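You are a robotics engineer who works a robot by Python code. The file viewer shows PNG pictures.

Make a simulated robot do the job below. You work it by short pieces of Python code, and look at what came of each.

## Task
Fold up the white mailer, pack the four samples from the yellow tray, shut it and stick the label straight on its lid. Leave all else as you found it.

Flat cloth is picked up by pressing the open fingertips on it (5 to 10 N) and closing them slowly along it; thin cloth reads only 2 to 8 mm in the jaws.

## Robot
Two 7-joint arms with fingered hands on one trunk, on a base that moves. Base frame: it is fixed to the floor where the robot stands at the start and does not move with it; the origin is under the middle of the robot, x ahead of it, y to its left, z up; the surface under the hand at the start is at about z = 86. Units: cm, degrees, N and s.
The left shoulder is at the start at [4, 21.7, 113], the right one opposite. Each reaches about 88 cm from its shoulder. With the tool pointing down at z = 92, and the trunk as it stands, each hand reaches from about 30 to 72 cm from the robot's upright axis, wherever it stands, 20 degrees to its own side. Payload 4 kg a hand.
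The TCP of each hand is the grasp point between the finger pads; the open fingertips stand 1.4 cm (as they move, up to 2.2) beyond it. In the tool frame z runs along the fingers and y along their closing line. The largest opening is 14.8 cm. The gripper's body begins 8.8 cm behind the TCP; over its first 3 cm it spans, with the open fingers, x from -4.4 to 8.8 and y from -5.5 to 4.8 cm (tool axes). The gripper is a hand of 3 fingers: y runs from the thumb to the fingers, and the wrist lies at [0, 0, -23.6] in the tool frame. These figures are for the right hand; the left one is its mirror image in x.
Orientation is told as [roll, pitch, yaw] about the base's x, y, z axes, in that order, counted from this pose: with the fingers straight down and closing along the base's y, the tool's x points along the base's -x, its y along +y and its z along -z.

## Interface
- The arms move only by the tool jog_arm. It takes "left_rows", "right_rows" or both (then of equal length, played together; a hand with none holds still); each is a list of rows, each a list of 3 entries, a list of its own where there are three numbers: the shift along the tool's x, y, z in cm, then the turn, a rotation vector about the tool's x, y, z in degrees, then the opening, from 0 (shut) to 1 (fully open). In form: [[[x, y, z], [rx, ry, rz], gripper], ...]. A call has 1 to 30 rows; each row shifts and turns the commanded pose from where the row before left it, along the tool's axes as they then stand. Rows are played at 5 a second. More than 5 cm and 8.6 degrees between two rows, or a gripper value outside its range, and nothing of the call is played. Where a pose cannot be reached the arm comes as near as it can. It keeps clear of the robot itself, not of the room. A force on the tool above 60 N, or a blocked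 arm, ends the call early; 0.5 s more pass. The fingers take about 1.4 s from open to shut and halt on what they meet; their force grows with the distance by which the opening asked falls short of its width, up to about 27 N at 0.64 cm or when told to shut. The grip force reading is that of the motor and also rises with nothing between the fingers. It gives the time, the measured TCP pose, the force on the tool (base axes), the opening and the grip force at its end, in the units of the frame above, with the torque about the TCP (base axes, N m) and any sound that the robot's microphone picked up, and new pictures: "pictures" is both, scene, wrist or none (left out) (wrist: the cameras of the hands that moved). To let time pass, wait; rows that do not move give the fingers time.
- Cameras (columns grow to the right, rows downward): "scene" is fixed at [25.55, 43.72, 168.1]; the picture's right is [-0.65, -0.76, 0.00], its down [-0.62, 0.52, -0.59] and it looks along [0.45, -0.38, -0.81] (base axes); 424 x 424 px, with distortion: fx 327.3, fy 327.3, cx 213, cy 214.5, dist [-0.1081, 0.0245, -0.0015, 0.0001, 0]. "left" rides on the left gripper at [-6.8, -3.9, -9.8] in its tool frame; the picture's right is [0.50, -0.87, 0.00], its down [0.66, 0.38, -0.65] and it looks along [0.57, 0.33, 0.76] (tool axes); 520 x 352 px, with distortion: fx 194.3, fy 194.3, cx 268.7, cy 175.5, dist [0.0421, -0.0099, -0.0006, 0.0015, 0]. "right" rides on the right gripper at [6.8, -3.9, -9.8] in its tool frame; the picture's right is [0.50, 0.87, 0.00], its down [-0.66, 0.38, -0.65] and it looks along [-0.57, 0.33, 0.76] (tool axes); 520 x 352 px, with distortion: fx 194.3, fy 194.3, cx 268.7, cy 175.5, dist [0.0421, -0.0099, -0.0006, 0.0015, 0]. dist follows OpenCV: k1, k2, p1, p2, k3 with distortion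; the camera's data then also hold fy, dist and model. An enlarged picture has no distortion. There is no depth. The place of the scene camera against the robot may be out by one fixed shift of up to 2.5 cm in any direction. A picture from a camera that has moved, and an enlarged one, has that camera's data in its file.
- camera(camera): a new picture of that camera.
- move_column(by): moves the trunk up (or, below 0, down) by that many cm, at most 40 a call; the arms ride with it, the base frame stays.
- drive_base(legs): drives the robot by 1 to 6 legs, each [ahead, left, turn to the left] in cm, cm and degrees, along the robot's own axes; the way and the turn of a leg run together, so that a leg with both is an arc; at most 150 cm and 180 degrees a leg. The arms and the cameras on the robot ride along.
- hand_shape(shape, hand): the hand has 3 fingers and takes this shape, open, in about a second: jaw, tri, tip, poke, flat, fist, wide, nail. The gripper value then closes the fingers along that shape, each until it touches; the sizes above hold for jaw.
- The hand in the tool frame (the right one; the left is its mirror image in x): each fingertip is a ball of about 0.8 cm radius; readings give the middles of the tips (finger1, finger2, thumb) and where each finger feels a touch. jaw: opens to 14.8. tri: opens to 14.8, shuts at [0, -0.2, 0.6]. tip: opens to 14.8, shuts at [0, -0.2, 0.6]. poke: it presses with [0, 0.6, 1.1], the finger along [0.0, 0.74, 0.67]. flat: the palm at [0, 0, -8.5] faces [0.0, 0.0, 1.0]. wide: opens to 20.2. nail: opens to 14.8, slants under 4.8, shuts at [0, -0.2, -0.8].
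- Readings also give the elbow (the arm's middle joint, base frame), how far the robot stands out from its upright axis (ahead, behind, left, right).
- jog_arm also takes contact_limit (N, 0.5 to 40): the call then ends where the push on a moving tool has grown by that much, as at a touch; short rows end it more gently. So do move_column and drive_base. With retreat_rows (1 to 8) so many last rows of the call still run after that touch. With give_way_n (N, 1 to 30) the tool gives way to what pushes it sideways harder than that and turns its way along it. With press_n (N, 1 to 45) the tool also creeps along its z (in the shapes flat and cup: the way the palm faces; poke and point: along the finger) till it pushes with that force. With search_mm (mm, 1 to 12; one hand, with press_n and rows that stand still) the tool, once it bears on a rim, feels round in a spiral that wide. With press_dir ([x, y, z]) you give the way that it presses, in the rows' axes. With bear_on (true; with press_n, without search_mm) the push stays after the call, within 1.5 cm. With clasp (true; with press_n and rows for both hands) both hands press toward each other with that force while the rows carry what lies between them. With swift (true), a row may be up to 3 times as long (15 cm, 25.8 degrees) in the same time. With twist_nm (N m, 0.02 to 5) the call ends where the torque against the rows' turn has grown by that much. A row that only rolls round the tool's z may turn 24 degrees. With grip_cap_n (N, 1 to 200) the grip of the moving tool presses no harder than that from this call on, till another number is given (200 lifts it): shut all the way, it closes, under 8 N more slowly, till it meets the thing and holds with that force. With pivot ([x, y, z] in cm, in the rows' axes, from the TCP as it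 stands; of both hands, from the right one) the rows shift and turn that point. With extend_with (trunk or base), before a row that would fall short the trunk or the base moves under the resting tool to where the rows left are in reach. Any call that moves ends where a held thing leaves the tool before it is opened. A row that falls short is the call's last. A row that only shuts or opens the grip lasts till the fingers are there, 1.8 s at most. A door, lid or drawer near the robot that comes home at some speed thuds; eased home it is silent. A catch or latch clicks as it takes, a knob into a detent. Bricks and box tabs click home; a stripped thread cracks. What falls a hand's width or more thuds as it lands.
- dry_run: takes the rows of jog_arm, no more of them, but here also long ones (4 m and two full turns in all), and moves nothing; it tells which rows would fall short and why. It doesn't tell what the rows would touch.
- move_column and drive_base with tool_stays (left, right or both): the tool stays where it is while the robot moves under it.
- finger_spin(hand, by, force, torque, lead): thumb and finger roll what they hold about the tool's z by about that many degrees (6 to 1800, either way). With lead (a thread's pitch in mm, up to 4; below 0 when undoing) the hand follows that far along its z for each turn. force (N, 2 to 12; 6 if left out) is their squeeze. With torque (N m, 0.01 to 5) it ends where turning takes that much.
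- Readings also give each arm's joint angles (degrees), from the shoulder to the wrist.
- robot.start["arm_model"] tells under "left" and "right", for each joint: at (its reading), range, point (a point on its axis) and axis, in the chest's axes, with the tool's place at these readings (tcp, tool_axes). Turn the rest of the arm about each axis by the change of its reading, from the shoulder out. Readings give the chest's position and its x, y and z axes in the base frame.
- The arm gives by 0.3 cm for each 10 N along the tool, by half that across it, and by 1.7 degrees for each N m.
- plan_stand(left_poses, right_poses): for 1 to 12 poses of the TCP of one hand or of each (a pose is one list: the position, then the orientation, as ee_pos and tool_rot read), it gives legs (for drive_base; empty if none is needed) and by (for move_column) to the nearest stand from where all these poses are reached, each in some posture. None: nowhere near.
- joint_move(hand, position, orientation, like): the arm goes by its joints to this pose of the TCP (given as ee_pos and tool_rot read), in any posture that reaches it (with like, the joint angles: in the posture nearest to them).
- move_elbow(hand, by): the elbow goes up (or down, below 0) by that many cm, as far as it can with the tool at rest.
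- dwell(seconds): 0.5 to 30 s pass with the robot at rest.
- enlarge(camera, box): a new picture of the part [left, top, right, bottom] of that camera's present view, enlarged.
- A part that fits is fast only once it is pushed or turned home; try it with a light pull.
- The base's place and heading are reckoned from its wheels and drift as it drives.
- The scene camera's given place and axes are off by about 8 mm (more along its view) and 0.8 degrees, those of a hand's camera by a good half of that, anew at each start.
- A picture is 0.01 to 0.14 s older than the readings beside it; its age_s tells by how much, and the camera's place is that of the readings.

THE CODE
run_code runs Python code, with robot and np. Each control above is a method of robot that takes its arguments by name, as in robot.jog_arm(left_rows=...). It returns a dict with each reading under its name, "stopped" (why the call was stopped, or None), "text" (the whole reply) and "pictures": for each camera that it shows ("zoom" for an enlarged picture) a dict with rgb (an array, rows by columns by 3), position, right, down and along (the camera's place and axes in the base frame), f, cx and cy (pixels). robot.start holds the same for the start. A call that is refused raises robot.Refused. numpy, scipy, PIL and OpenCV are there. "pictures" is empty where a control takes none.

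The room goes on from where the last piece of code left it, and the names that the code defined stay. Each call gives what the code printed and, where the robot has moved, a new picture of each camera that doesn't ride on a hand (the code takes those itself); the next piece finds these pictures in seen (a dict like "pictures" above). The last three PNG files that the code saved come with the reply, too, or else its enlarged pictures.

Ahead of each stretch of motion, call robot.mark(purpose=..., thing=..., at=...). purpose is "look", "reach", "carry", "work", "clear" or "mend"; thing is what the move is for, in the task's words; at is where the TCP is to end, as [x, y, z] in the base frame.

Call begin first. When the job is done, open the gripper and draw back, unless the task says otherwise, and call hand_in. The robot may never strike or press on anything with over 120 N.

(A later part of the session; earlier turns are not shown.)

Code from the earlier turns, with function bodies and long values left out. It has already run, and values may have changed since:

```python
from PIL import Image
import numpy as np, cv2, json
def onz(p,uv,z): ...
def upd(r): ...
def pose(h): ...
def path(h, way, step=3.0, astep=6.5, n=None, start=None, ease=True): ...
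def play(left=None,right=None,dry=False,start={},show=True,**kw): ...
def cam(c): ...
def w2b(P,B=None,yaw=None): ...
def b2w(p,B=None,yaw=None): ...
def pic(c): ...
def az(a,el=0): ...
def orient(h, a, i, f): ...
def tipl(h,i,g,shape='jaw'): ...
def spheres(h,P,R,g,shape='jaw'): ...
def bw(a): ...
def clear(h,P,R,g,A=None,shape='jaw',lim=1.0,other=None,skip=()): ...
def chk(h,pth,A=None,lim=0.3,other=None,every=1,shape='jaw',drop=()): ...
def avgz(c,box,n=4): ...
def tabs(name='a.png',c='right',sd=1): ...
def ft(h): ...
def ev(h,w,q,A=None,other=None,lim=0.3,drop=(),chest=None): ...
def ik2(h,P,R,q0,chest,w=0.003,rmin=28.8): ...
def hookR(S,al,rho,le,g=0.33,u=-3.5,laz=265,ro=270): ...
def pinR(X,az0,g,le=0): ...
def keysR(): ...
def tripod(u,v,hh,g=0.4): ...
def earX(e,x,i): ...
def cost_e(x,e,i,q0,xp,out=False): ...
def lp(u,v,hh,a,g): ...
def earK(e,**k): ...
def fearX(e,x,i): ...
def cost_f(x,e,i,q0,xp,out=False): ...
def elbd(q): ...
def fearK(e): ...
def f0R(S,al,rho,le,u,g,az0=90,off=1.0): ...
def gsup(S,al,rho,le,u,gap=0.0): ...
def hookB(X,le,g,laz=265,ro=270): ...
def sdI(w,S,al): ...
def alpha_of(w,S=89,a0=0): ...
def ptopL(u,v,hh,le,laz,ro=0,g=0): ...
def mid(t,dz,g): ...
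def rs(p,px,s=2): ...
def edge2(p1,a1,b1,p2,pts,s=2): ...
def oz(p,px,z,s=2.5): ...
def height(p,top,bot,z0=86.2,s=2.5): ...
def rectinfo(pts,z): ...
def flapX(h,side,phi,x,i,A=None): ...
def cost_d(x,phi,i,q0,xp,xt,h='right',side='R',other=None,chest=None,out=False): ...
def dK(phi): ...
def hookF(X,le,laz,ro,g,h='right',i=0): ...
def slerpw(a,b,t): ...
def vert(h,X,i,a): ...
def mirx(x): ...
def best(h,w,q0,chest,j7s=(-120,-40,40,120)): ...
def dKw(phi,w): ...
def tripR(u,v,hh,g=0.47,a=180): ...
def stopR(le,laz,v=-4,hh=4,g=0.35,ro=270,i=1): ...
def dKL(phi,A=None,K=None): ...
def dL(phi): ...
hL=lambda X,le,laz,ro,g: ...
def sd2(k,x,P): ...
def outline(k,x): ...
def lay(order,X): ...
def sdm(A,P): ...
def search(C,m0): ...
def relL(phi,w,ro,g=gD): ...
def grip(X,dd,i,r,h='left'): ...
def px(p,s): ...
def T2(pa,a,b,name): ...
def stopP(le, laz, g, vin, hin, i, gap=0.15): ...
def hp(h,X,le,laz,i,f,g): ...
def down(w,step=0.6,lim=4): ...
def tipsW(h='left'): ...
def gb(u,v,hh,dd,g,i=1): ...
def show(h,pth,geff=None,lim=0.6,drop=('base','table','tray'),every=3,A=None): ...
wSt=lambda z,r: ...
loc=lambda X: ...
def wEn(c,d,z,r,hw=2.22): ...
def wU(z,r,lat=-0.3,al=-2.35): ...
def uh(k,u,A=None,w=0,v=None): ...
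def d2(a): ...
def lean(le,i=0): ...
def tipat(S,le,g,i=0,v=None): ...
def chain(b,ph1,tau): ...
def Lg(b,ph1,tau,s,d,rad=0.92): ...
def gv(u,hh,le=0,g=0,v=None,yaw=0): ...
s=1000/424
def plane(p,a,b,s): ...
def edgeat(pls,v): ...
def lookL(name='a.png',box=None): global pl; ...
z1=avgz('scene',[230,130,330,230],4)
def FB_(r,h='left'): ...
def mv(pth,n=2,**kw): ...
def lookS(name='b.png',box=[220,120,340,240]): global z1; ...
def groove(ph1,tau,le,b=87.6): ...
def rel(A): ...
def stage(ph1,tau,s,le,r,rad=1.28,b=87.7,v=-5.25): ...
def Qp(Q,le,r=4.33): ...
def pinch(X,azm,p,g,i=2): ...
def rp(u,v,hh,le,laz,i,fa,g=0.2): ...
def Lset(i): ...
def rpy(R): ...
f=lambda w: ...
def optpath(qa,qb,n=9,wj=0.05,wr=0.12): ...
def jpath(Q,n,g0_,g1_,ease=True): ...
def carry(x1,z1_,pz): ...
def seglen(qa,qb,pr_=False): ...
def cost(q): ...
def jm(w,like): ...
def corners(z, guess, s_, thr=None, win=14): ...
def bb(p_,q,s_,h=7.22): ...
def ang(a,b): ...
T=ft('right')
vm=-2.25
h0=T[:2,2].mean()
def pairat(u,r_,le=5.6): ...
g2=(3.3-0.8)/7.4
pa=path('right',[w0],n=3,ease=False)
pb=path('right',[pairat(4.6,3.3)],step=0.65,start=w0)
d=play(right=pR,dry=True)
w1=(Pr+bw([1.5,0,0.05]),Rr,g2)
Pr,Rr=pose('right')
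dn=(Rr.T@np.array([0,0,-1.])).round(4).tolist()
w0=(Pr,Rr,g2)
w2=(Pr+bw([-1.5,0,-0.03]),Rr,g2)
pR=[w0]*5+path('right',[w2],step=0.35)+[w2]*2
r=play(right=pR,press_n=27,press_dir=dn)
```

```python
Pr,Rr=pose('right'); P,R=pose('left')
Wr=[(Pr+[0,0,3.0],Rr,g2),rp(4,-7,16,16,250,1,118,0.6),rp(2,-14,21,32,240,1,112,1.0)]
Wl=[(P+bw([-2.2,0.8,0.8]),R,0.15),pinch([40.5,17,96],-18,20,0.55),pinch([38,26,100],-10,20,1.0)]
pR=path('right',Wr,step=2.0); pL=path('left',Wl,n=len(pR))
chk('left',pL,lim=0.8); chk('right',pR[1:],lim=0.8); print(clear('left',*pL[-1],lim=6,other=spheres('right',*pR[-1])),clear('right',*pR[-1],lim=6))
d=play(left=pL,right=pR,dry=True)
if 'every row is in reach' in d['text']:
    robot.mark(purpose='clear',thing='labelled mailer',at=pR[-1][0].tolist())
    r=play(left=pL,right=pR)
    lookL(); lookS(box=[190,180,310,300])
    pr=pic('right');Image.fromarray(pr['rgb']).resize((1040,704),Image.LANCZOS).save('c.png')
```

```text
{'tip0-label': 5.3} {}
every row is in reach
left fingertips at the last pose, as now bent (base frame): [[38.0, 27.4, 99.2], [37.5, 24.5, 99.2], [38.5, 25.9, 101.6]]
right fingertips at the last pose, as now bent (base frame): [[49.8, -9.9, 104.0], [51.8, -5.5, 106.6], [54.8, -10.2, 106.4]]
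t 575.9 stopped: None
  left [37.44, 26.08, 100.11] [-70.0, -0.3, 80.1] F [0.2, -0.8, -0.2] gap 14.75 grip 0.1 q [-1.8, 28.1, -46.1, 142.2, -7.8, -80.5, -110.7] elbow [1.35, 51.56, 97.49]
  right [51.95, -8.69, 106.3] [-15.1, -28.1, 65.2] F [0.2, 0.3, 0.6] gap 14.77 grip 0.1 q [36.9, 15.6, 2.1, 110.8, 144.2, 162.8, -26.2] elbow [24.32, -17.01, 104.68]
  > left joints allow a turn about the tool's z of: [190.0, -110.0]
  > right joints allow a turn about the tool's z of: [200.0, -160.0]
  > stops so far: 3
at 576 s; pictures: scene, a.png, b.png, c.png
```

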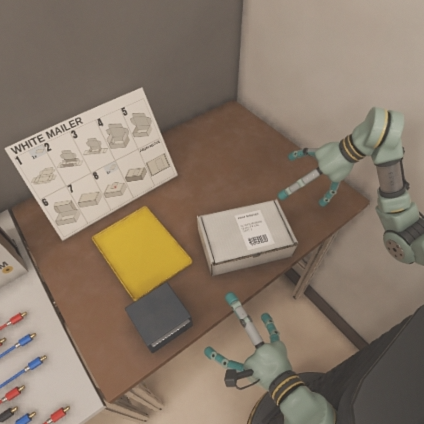

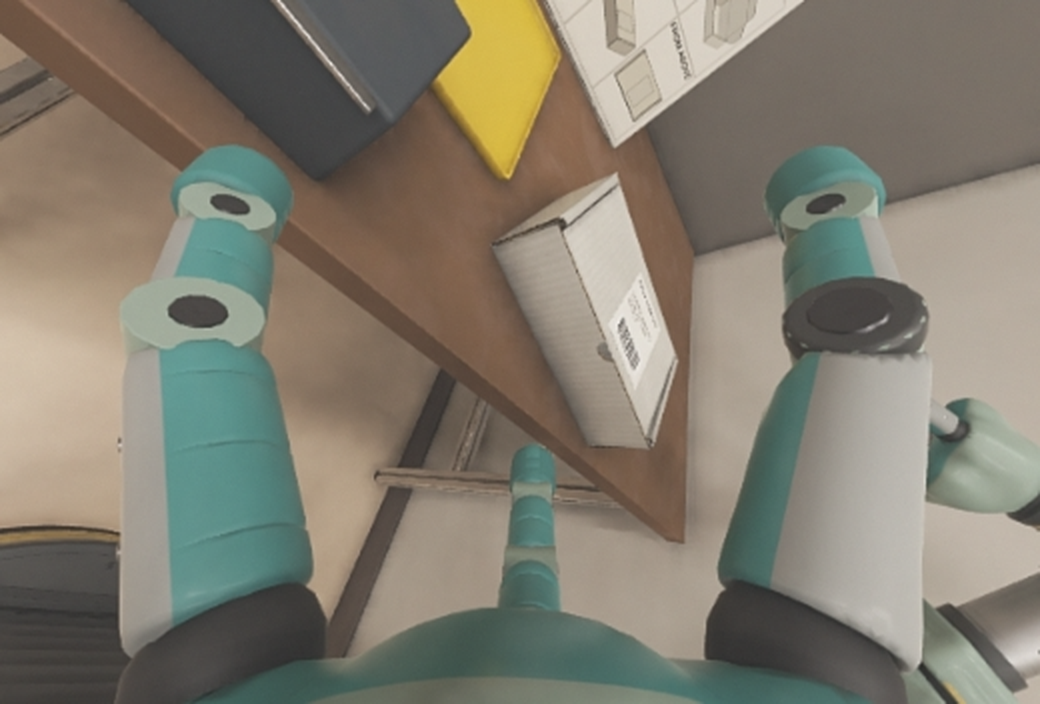

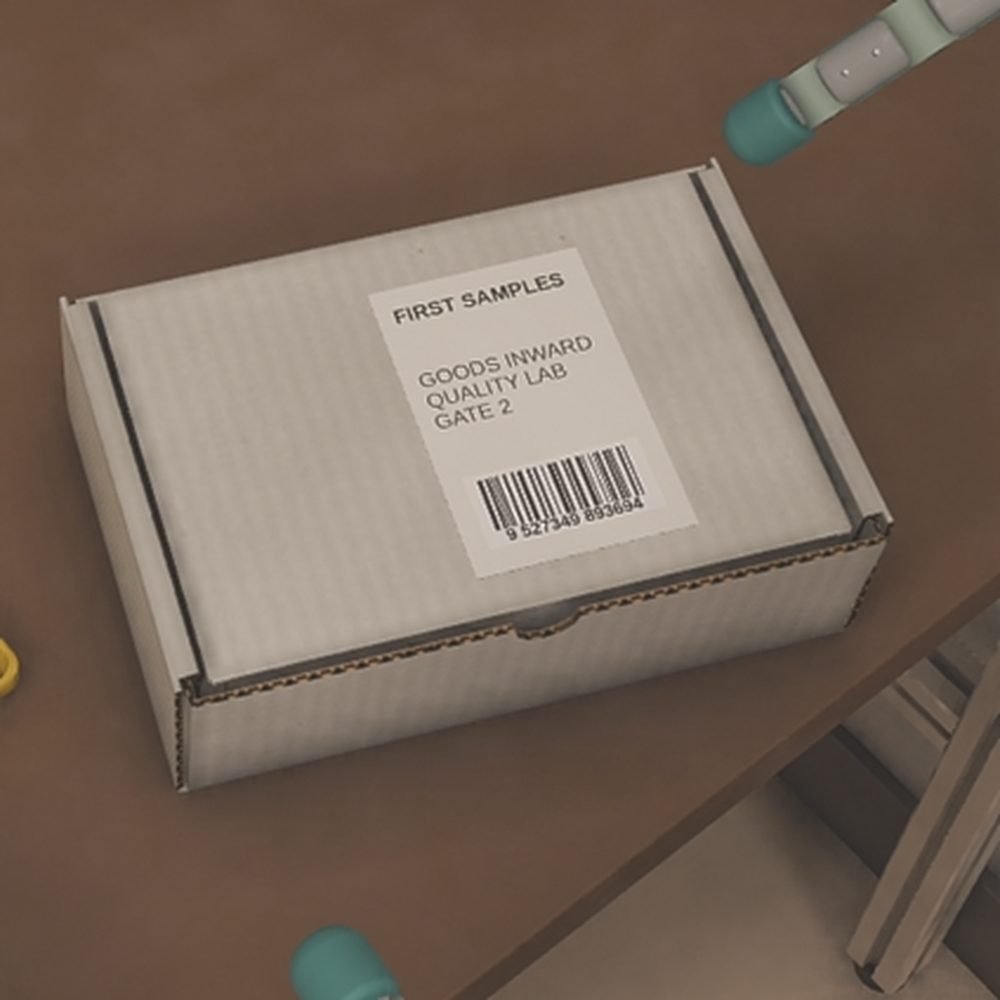

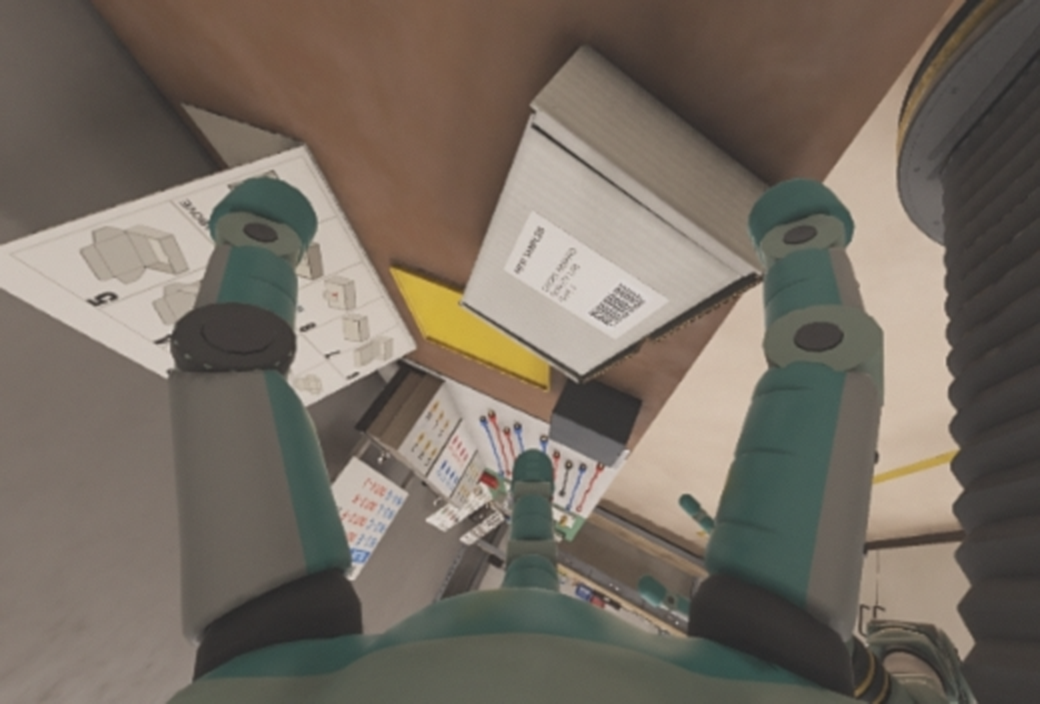

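```python
za=z1['rgb'].astype(float)
r=upd(robot.dwell(seconds=4))
lookS(box=[190,180,310,300]); print('change',np.abs(z1['rgb'].astype(float)/z1['rgb'].mean()-za/za.mean()).mean().round(4))
cl=corners(z1,[(369,294),(577,247),(697,524),(479,578)],s,win=8)
Lb=np.array([w2b(onz(z1,c_,86.18+h_)) for c_,h_ in zip(cl,(7.2,7.2,6.8,6.8))]); print(Lb.round(2))
lidc=np.array([bb(z1,q,s,h_) for q,h_ in(((97,301),7.25),((690,173),7.25),((851,533),6.72),((214,683),6.72))]); print(lidc.round(2))
print('far/near edge',ang(Lb[0],Lb[1]),ang(Lb[3],Lb[2]),'lid back/front',ang(lidc[0],lidc[1]),ang(lidc[3],lidc[2]))
now=cam('scene')['rgb']; st=robot.start['pictures']['scene']['rgb']
Image.fromarray(np.hstack([st,now])).resize((1696,848),Image.LANCZOS).save('a.png')
zz=avgz('left',[235,75,350,235],4); Image.fromarray(zz['rgb'].astype(np.uint8)).resize((800,1100),Image.LANCZOS).save('c.png')
```

```text
change 0.0055
[[ 4.93  1.76  7.2 ]
 [ 4.98 -5.8   7.2 ]
 [-6.29 -5.94  6.8 ]
 [-6.33  1.61  6.8 ]]
[[  7.05  10.67   7.25]
 [  6.94 -10.79   7.25]
 [ -7.89 -10.55   6.72]
 [ -7.69  10.65   6.72]]
far/near edge 0.38 0.36 lid back/front -0.28 -0.55
at 580 s; pictures: scene, b.png, a.png, c.png
```

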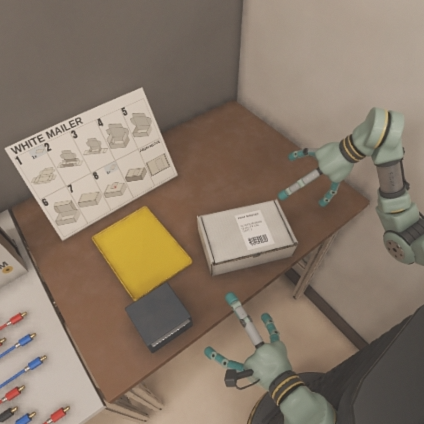

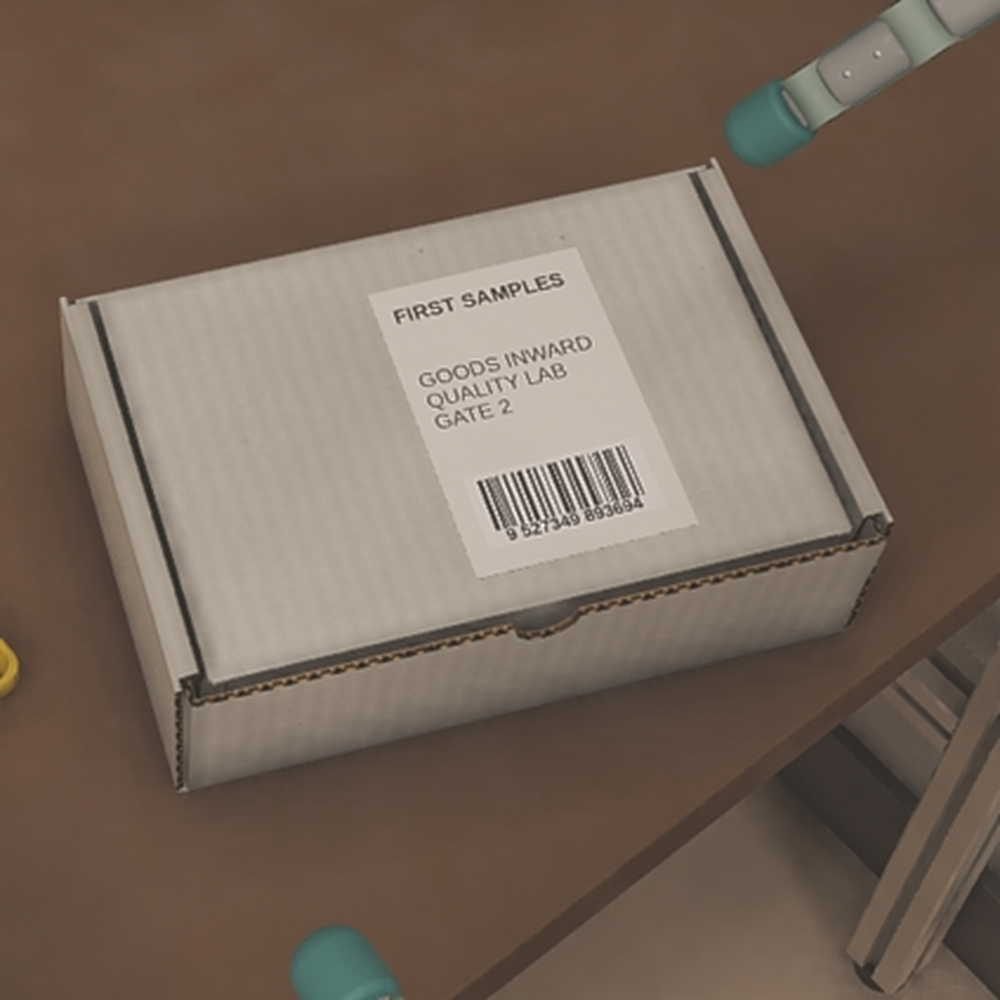

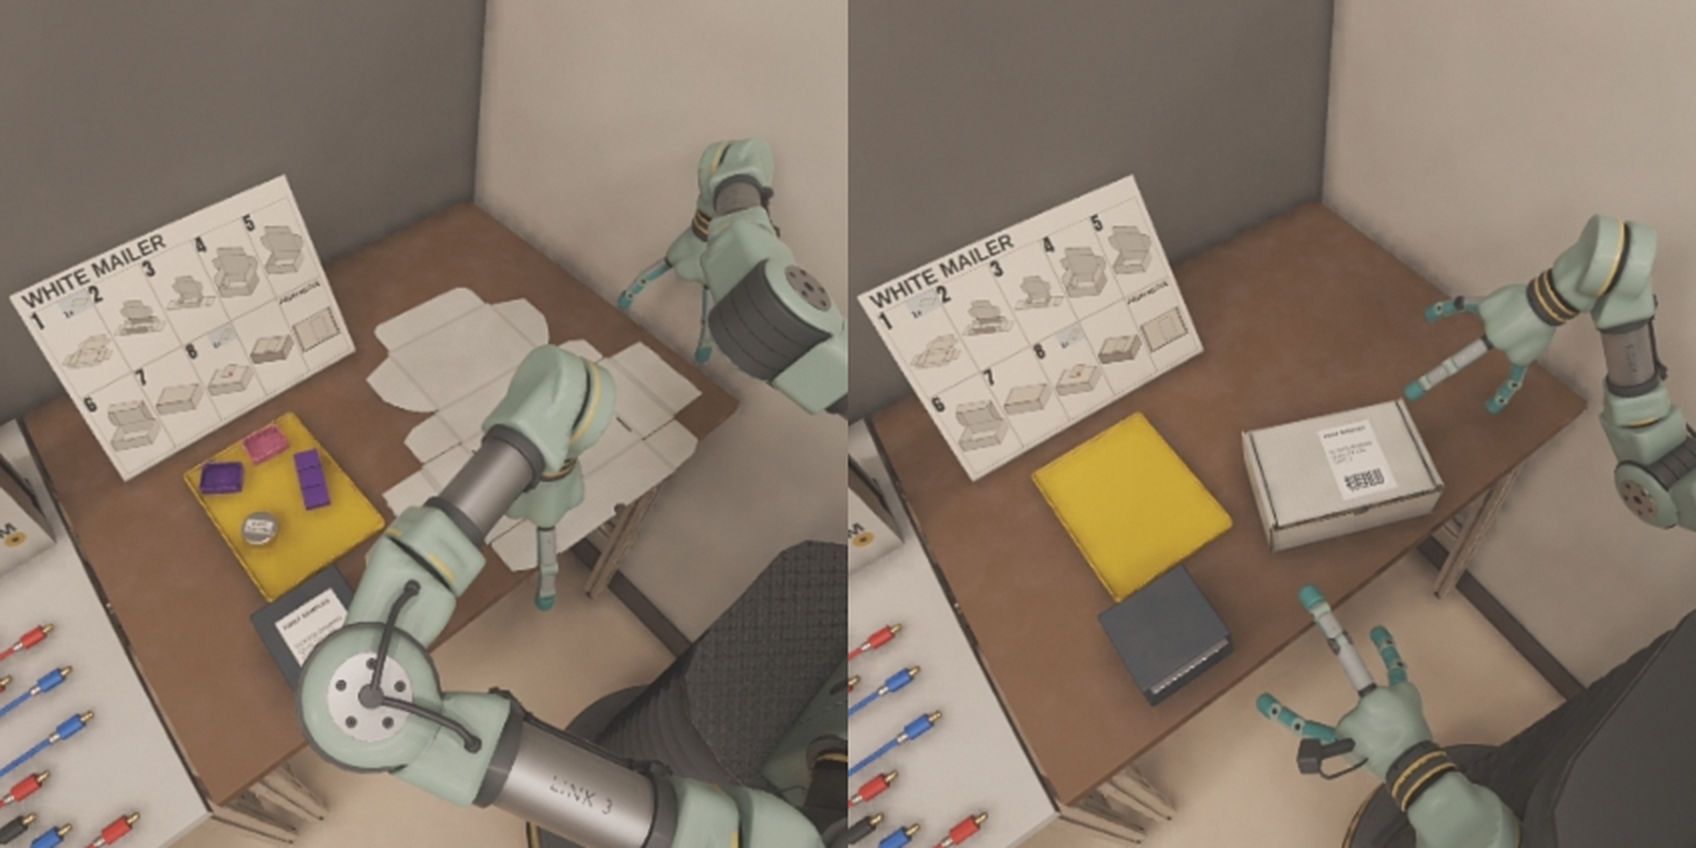

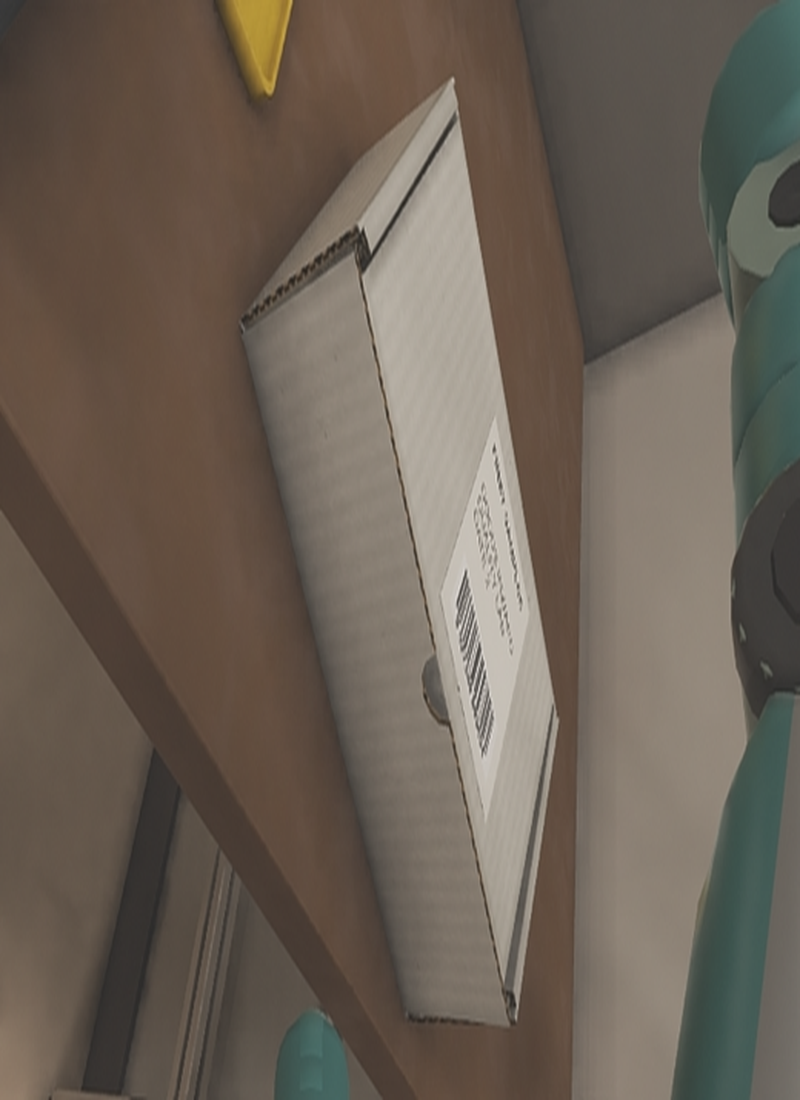

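Request:
hand_in()

```text
Handed in.
```

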